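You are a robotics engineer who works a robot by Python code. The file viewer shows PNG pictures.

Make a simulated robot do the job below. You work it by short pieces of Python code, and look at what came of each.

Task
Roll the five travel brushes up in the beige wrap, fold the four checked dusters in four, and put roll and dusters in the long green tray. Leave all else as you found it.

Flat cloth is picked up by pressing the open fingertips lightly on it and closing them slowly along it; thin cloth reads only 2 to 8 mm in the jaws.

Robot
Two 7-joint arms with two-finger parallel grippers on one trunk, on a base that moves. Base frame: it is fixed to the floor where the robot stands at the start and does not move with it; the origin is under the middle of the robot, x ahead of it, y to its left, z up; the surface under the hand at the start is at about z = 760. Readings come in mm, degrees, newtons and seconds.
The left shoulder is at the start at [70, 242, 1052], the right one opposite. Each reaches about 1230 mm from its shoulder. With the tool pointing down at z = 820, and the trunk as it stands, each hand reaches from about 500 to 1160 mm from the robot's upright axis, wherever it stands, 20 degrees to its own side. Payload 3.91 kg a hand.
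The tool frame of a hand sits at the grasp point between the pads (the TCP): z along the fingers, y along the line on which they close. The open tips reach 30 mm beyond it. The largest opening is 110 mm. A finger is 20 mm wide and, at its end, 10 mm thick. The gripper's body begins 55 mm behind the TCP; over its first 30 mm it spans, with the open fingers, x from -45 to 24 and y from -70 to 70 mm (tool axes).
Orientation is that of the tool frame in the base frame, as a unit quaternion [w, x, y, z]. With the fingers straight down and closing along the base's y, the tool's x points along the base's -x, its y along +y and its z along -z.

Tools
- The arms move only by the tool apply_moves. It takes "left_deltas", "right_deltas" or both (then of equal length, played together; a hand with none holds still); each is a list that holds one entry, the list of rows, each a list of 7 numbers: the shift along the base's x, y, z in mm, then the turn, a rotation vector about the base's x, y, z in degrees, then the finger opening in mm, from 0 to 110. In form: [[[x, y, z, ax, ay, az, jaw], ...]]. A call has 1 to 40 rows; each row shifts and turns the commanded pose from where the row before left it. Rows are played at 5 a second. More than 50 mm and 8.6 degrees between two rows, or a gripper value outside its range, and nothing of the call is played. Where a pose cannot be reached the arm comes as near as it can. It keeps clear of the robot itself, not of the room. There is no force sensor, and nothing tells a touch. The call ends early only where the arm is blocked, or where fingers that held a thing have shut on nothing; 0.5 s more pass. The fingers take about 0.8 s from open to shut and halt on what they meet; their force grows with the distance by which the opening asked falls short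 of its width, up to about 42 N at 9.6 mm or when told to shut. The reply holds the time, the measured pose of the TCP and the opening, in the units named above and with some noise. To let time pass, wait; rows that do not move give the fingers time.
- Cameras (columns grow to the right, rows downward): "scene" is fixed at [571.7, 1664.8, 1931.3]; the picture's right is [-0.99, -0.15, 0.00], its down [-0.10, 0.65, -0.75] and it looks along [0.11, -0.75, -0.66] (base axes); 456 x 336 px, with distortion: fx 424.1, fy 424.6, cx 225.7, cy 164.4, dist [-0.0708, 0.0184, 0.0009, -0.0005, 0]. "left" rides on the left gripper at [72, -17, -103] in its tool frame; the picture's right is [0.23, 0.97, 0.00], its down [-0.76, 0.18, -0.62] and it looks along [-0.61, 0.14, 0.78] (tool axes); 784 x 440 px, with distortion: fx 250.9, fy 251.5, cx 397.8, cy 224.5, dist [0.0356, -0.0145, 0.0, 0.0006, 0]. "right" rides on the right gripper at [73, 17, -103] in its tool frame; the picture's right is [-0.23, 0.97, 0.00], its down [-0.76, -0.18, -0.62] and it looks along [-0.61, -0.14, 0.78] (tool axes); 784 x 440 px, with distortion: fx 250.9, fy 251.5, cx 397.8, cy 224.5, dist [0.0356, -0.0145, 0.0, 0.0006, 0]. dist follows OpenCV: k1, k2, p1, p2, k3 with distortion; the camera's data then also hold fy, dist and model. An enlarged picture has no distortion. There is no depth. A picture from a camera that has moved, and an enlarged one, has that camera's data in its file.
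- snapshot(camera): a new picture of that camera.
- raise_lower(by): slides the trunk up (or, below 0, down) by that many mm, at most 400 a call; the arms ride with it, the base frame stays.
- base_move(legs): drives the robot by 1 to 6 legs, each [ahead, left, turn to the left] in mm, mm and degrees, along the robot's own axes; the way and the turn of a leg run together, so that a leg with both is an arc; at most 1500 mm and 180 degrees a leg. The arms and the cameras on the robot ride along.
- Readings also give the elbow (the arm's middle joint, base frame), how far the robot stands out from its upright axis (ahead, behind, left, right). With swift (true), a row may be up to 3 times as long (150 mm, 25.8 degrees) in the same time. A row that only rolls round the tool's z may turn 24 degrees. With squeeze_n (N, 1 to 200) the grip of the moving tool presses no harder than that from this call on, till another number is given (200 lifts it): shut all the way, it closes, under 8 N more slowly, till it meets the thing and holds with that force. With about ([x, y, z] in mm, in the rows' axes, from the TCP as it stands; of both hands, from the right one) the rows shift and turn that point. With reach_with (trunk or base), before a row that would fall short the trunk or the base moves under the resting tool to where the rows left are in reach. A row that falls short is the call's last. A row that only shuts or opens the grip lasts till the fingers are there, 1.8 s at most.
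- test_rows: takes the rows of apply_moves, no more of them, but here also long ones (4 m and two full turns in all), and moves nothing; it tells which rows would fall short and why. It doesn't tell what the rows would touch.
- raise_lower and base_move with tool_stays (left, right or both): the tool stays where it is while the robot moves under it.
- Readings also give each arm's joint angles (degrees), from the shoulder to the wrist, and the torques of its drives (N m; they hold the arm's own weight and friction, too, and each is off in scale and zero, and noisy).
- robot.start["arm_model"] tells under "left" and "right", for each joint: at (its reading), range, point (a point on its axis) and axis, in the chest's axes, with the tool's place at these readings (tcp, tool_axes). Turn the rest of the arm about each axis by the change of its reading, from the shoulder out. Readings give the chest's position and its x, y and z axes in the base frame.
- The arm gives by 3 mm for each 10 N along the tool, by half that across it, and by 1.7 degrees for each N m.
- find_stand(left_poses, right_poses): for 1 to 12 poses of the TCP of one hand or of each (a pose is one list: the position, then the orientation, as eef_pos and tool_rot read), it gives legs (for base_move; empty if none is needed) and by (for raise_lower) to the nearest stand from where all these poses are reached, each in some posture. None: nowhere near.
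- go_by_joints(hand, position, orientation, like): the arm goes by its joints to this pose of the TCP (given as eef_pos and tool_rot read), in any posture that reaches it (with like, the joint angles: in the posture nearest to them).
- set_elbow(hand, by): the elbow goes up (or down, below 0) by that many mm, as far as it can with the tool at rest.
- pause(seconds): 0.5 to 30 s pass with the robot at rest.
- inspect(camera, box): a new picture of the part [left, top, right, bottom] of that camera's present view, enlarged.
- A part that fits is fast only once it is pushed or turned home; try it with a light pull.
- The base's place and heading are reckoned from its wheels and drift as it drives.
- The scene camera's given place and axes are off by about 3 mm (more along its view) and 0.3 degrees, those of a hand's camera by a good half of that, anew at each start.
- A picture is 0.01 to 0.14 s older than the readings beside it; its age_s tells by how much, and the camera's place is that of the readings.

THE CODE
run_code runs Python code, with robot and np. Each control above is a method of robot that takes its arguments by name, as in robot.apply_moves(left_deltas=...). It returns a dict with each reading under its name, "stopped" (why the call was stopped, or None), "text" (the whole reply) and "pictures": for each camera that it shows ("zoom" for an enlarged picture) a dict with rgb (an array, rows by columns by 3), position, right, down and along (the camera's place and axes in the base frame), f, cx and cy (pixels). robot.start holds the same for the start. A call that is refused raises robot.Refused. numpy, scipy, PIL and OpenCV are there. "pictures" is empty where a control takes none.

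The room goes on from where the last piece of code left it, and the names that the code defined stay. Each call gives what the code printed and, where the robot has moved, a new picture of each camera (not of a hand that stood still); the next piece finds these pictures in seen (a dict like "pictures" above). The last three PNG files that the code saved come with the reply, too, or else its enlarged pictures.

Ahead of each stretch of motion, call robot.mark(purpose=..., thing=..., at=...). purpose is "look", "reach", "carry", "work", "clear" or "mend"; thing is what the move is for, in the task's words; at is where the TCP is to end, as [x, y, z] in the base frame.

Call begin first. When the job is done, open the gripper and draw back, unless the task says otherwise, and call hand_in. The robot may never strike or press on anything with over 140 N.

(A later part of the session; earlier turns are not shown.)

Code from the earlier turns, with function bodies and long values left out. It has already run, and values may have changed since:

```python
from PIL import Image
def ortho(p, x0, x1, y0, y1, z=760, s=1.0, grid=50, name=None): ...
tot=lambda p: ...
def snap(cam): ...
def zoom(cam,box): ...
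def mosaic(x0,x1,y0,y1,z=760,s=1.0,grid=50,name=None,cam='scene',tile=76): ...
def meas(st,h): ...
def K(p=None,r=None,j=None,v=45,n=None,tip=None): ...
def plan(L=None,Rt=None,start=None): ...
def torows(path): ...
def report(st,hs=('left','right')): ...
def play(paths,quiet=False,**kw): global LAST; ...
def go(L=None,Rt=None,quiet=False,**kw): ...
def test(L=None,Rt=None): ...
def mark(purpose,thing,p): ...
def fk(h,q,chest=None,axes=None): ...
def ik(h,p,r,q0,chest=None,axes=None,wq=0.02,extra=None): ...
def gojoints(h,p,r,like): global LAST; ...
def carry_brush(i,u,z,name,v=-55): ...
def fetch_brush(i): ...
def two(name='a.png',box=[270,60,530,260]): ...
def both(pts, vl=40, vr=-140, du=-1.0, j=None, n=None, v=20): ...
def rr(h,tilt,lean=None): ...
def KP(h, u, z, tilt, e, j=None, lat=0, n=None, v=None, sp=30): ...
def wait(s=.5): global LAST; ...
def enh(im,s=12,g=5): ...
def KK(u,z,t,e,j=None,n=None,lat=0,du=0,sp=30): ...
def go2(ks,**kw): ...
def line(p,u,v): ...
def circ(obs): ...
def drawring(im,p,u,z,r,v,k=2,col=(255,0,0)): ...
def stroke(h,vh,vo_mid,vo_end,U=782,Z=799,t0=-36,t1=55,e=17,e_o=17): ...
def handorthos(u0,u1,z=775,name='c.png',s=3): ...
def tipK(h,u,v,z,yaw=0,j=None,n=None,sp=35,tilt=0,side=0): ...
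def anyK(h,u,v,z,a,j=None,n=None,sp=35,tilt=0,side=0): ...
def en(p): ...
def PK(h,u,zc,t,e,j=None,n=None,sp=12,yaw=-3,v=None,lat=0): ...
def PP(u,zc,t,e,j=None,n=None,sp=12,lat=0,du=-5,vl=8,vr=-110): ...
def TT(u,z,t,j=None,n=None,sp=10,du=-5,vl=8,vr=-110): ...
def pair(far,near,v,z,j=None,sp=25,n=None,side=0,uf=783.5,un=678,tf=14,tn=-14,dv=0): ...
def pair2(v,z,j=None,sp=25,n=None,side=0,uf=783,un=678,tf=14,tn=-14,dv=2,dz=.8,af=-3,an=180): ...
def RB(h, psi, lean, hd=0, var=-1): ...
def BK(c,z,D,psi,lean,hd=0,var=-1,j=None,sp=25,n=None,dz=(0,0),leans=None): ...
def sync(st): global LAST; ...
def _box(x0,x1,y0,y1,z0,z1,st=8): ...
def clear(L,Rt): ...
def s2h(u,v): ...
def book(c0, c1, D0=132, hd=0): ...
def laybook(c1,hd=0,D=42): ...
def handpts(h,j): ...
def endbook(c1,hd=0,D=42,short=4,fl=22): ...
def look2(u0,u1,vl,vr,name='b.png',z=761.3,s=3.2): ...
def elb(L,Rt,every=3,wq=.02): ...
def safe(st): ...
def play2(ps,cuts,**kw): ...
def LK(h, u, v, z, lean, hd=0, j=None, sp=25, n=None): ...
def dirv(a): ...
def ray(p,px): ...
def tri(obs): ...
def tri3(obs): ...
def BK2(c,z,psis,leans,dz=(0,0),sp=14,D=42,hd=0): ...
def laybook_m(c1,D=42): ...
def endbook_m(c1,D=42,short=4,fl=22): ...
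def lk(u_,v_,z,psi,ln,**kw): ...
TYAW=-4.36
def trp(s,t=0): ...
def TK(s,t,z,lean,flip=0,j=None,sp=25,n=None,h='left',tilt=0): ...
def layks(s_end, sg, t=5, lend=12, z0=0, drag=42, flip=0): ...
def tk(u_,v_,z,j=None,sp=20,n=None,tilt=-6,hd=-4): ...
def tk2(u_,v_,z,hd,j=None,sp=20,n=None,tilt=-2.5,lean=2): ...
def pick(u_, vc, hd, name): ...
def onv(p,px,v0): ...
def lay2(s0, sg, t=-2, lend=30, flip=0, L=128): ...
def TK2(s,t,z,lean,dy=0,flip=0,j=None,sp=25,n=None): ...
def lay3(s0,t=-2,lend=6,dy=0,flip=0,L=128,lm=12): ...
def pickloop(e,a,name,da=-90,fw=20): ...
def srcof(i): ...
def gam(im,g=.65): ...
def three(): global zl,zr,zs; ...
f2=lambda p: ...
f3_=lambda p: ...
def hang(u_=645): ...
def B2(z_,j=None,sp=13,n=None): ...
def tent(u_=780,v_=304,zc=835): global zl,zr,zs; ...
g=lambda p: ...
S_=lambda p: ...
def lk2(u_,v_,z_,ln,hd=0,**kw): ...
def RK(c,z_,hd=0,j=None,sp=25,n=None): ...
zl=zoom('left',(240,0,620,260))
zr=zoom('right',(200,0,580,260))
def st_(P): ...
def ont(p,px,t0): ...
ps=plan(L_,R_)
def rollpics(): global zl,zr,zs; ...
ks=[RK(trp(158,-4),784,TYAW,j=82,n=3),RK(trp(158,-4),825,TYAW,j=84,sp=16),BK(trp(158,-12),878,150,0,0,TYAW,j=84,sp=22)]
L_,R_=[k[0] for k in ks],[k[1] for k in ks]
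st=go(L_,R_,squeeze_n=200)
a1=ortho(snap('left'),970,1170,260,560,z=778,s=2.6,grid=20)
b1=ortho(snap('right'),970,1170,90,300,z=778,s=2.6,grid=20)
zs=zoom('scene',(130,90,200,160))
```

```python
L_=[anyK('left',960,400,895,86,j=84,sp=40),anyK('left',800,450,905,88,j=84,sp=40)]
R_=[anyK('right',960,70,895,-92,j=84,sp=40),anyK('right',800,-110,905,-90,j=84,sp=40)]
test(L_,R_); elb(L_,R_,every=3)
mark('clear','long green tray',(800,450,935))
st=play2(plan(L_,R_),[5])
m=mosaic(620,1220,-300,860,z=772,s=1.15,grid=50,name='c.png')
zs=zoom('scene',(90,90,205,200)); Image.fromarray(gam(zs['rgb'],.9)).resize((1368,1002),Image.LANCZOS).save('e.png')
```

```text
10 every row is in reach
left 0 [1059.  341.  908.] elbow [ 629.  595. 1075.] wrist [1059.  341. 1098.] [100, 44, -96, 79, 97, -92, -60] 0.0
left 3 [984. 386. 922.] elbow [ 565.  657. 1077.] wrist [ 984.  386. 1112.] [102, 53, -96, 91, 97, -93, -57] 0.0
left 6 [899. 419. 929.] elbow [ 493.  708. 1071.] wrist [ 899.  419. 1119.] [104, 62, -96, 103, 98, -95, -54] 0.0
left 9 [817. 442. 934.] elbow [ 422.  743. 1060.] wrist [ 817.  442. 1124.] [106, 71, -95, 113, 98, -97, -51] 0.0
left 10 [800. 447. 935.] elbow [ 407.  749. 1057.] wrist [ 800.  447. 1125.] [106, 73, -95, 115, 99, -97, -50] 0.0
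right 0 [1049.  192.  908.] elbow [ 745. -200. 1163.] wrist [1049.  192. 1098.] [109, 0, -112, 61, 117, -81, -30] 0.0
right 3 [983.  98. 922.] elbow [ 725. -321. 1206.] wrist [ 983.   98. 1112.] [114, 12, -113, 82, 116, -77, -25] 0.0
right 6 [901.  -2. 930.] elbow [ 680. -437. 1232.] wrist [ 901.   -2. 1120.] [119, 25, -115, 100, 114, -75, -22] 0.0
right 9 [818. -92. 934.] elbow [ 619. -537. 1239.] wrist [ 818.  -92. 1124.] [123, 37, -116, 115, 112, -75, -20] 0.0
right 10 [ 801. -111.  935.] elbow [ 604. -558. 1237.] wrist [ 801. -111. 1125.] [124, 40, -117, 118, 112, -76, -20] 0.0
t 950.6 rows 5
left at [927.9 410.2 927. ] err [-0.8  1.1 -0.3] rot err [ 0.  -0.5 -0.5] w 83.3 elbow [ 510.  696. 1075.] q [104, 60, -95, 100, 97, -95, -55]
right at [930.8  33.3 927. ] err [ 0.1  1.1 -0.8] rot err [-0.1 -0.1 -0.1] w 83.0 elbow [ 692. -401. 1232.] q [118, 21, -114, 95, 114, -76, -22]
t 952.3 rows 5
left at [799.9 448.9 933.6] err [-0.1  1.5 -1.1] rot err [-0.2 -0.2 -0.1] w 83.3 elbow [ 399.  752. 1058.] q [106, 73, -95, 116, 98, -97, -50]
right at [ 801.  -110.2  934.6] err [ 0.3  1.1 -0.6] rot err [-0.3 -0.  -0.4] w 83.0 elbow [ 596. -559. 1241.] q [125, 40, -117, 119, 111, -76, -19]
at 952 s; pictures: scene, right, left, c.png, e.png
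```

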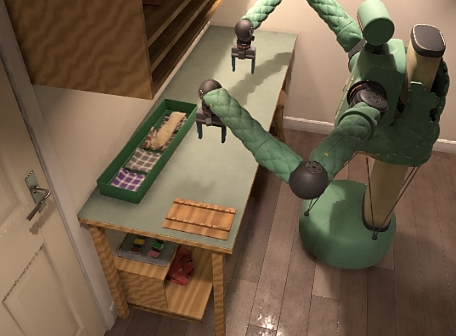

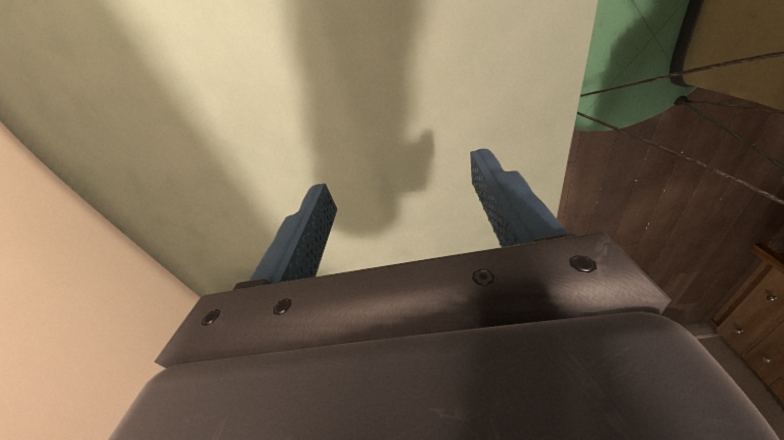

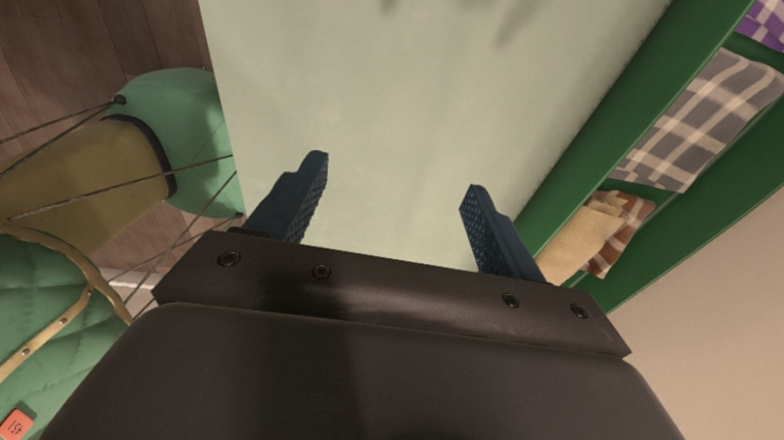

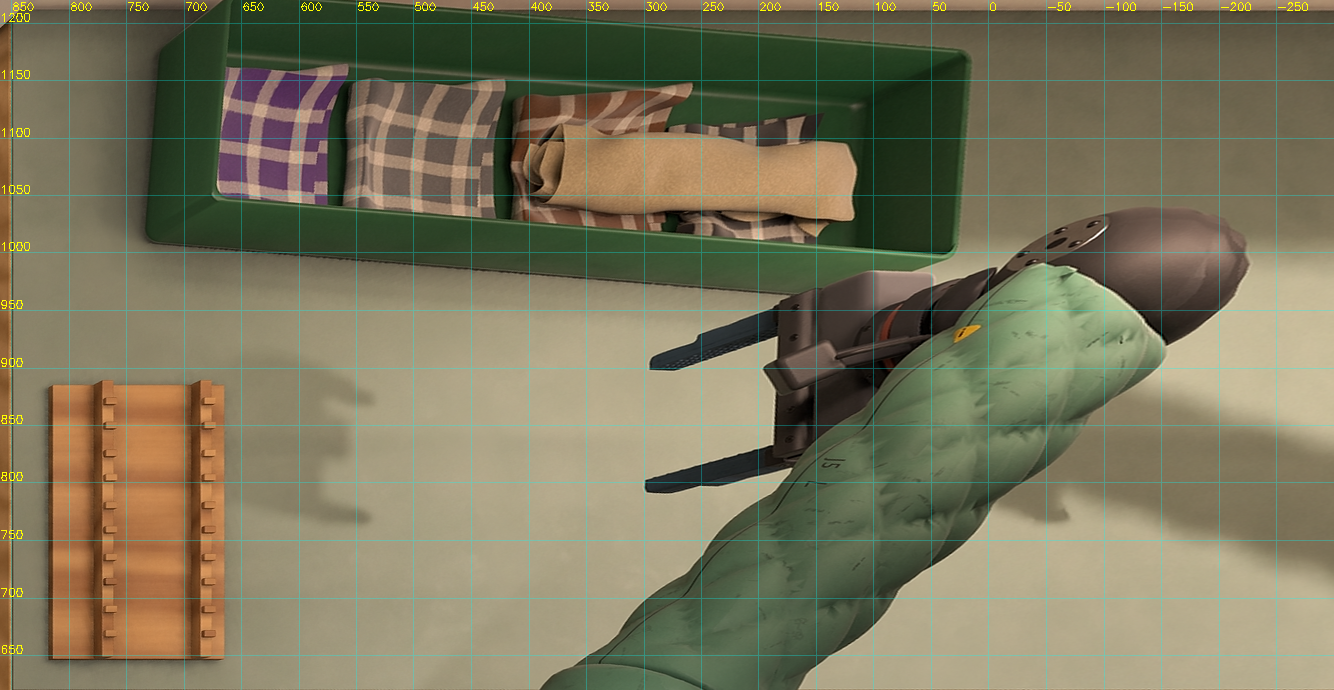

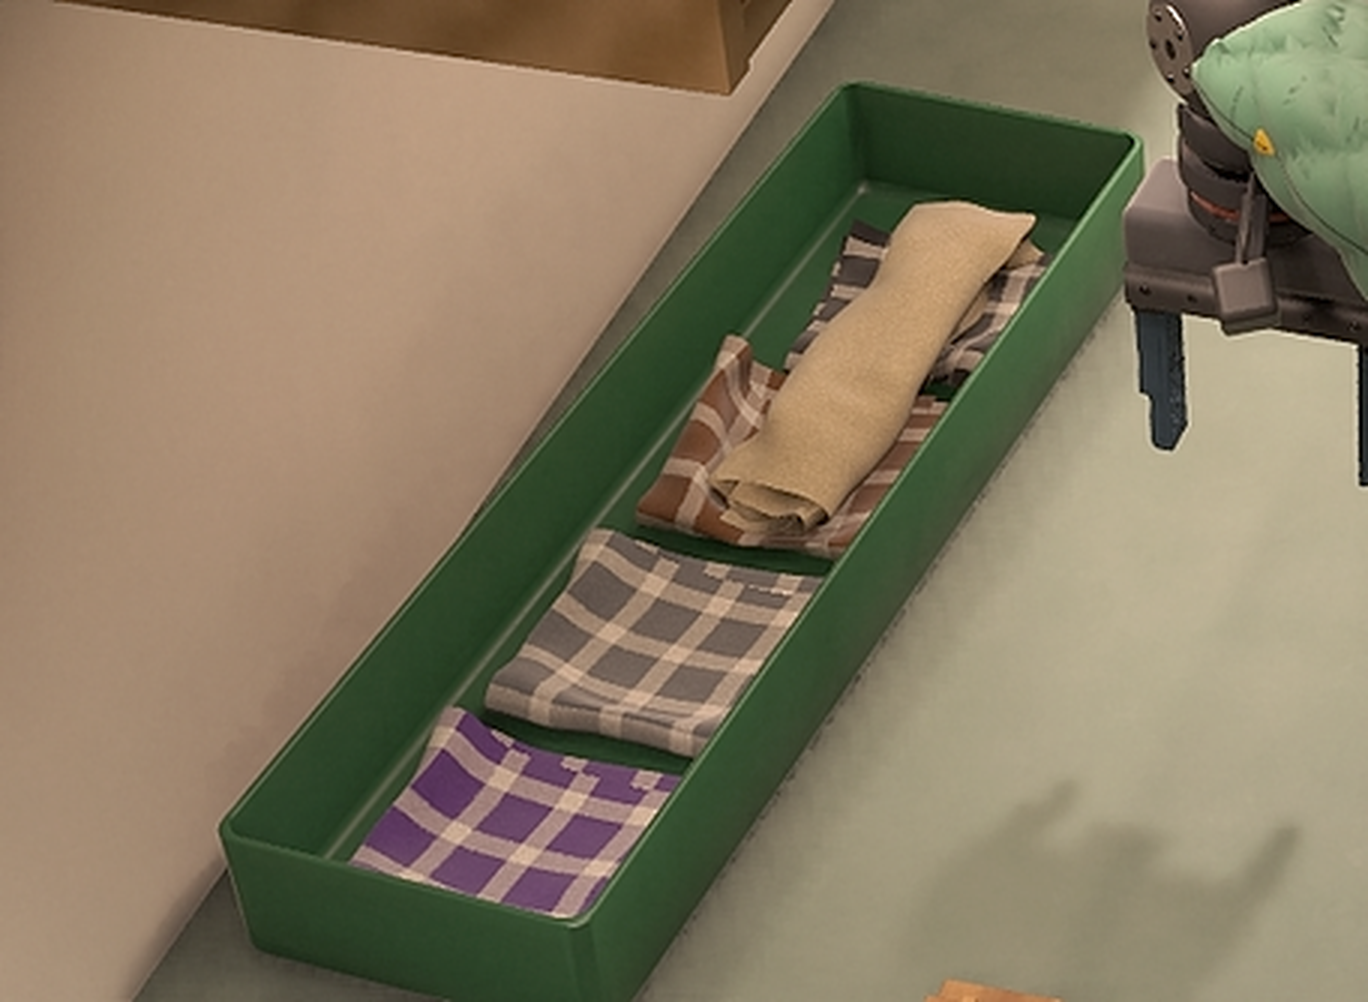

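```python
s0=robot.start['pictures']['scene']['rgb']; s1=snap('scene')['rgb']
Image.fromarray(np.hstack([s0,s1])).resize((1824,672),Image.LANCZOS).save('a.png')
zs=zoom('scene',(138,108,192,158)); Image.fromarray(gam(zs['rgb'],.8)).resize((1368,1002),Image.LANCZOS).save('e.png')
zs=zoom('scene',(185,25,305,165)); Image.fromarray(zs['rgb']).resize((1140,835),Image.LANCZOS).save('d.png')
```

```text
at 952 s; pictures: a.png, e.png, d.png
```

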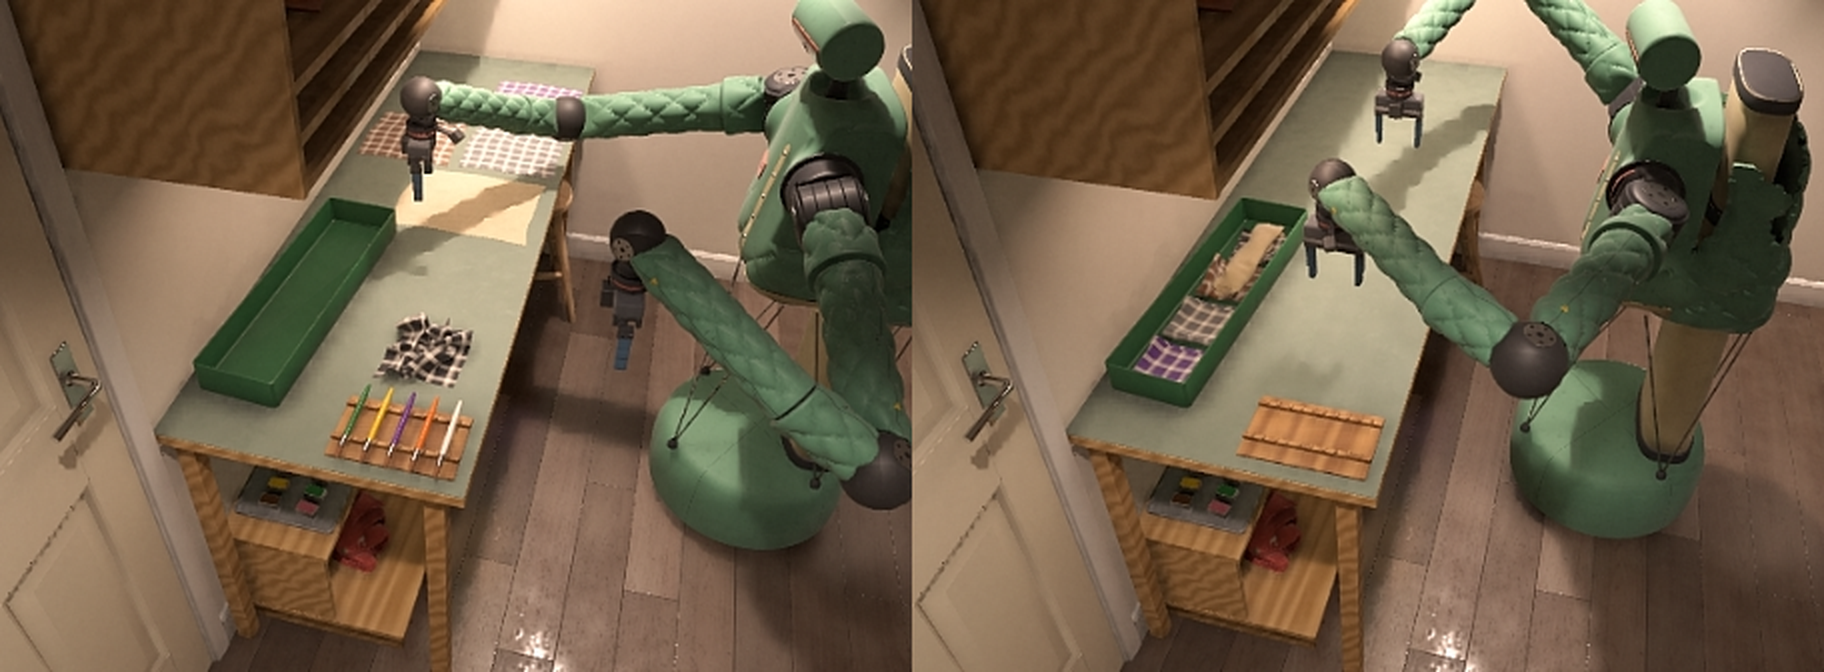

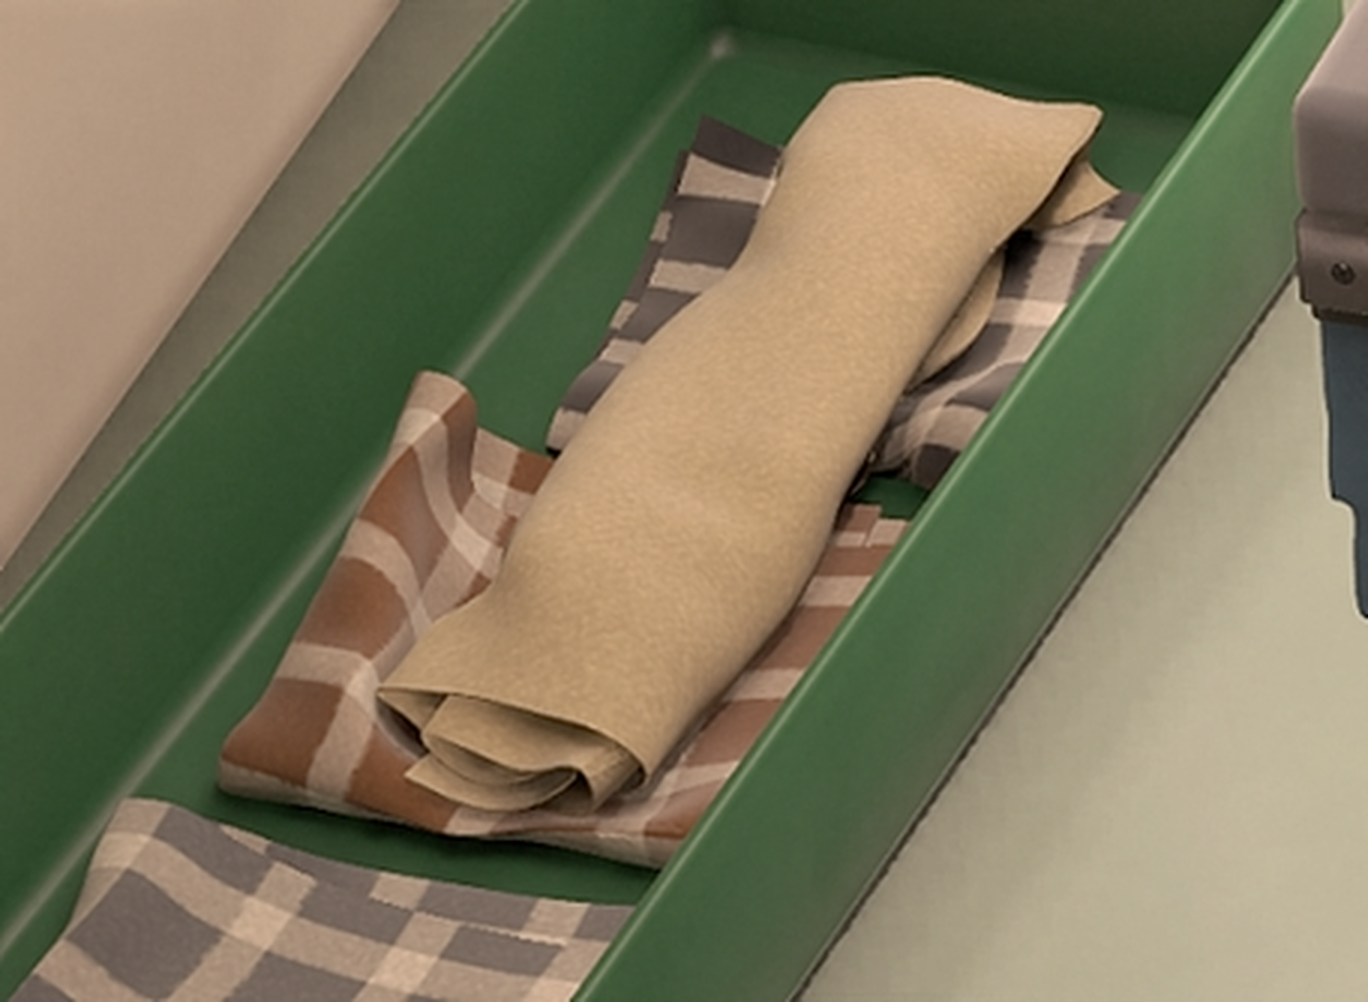

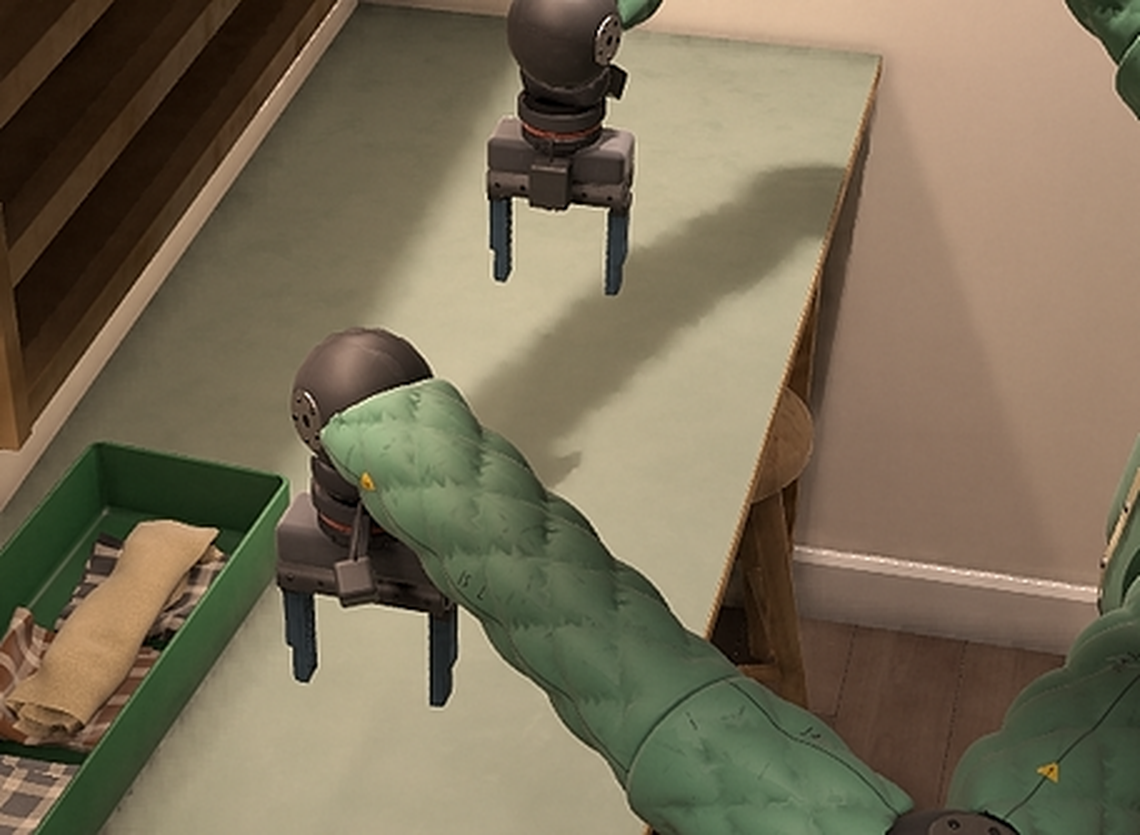

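Request:
hand_in()

```text
Handed in.
```

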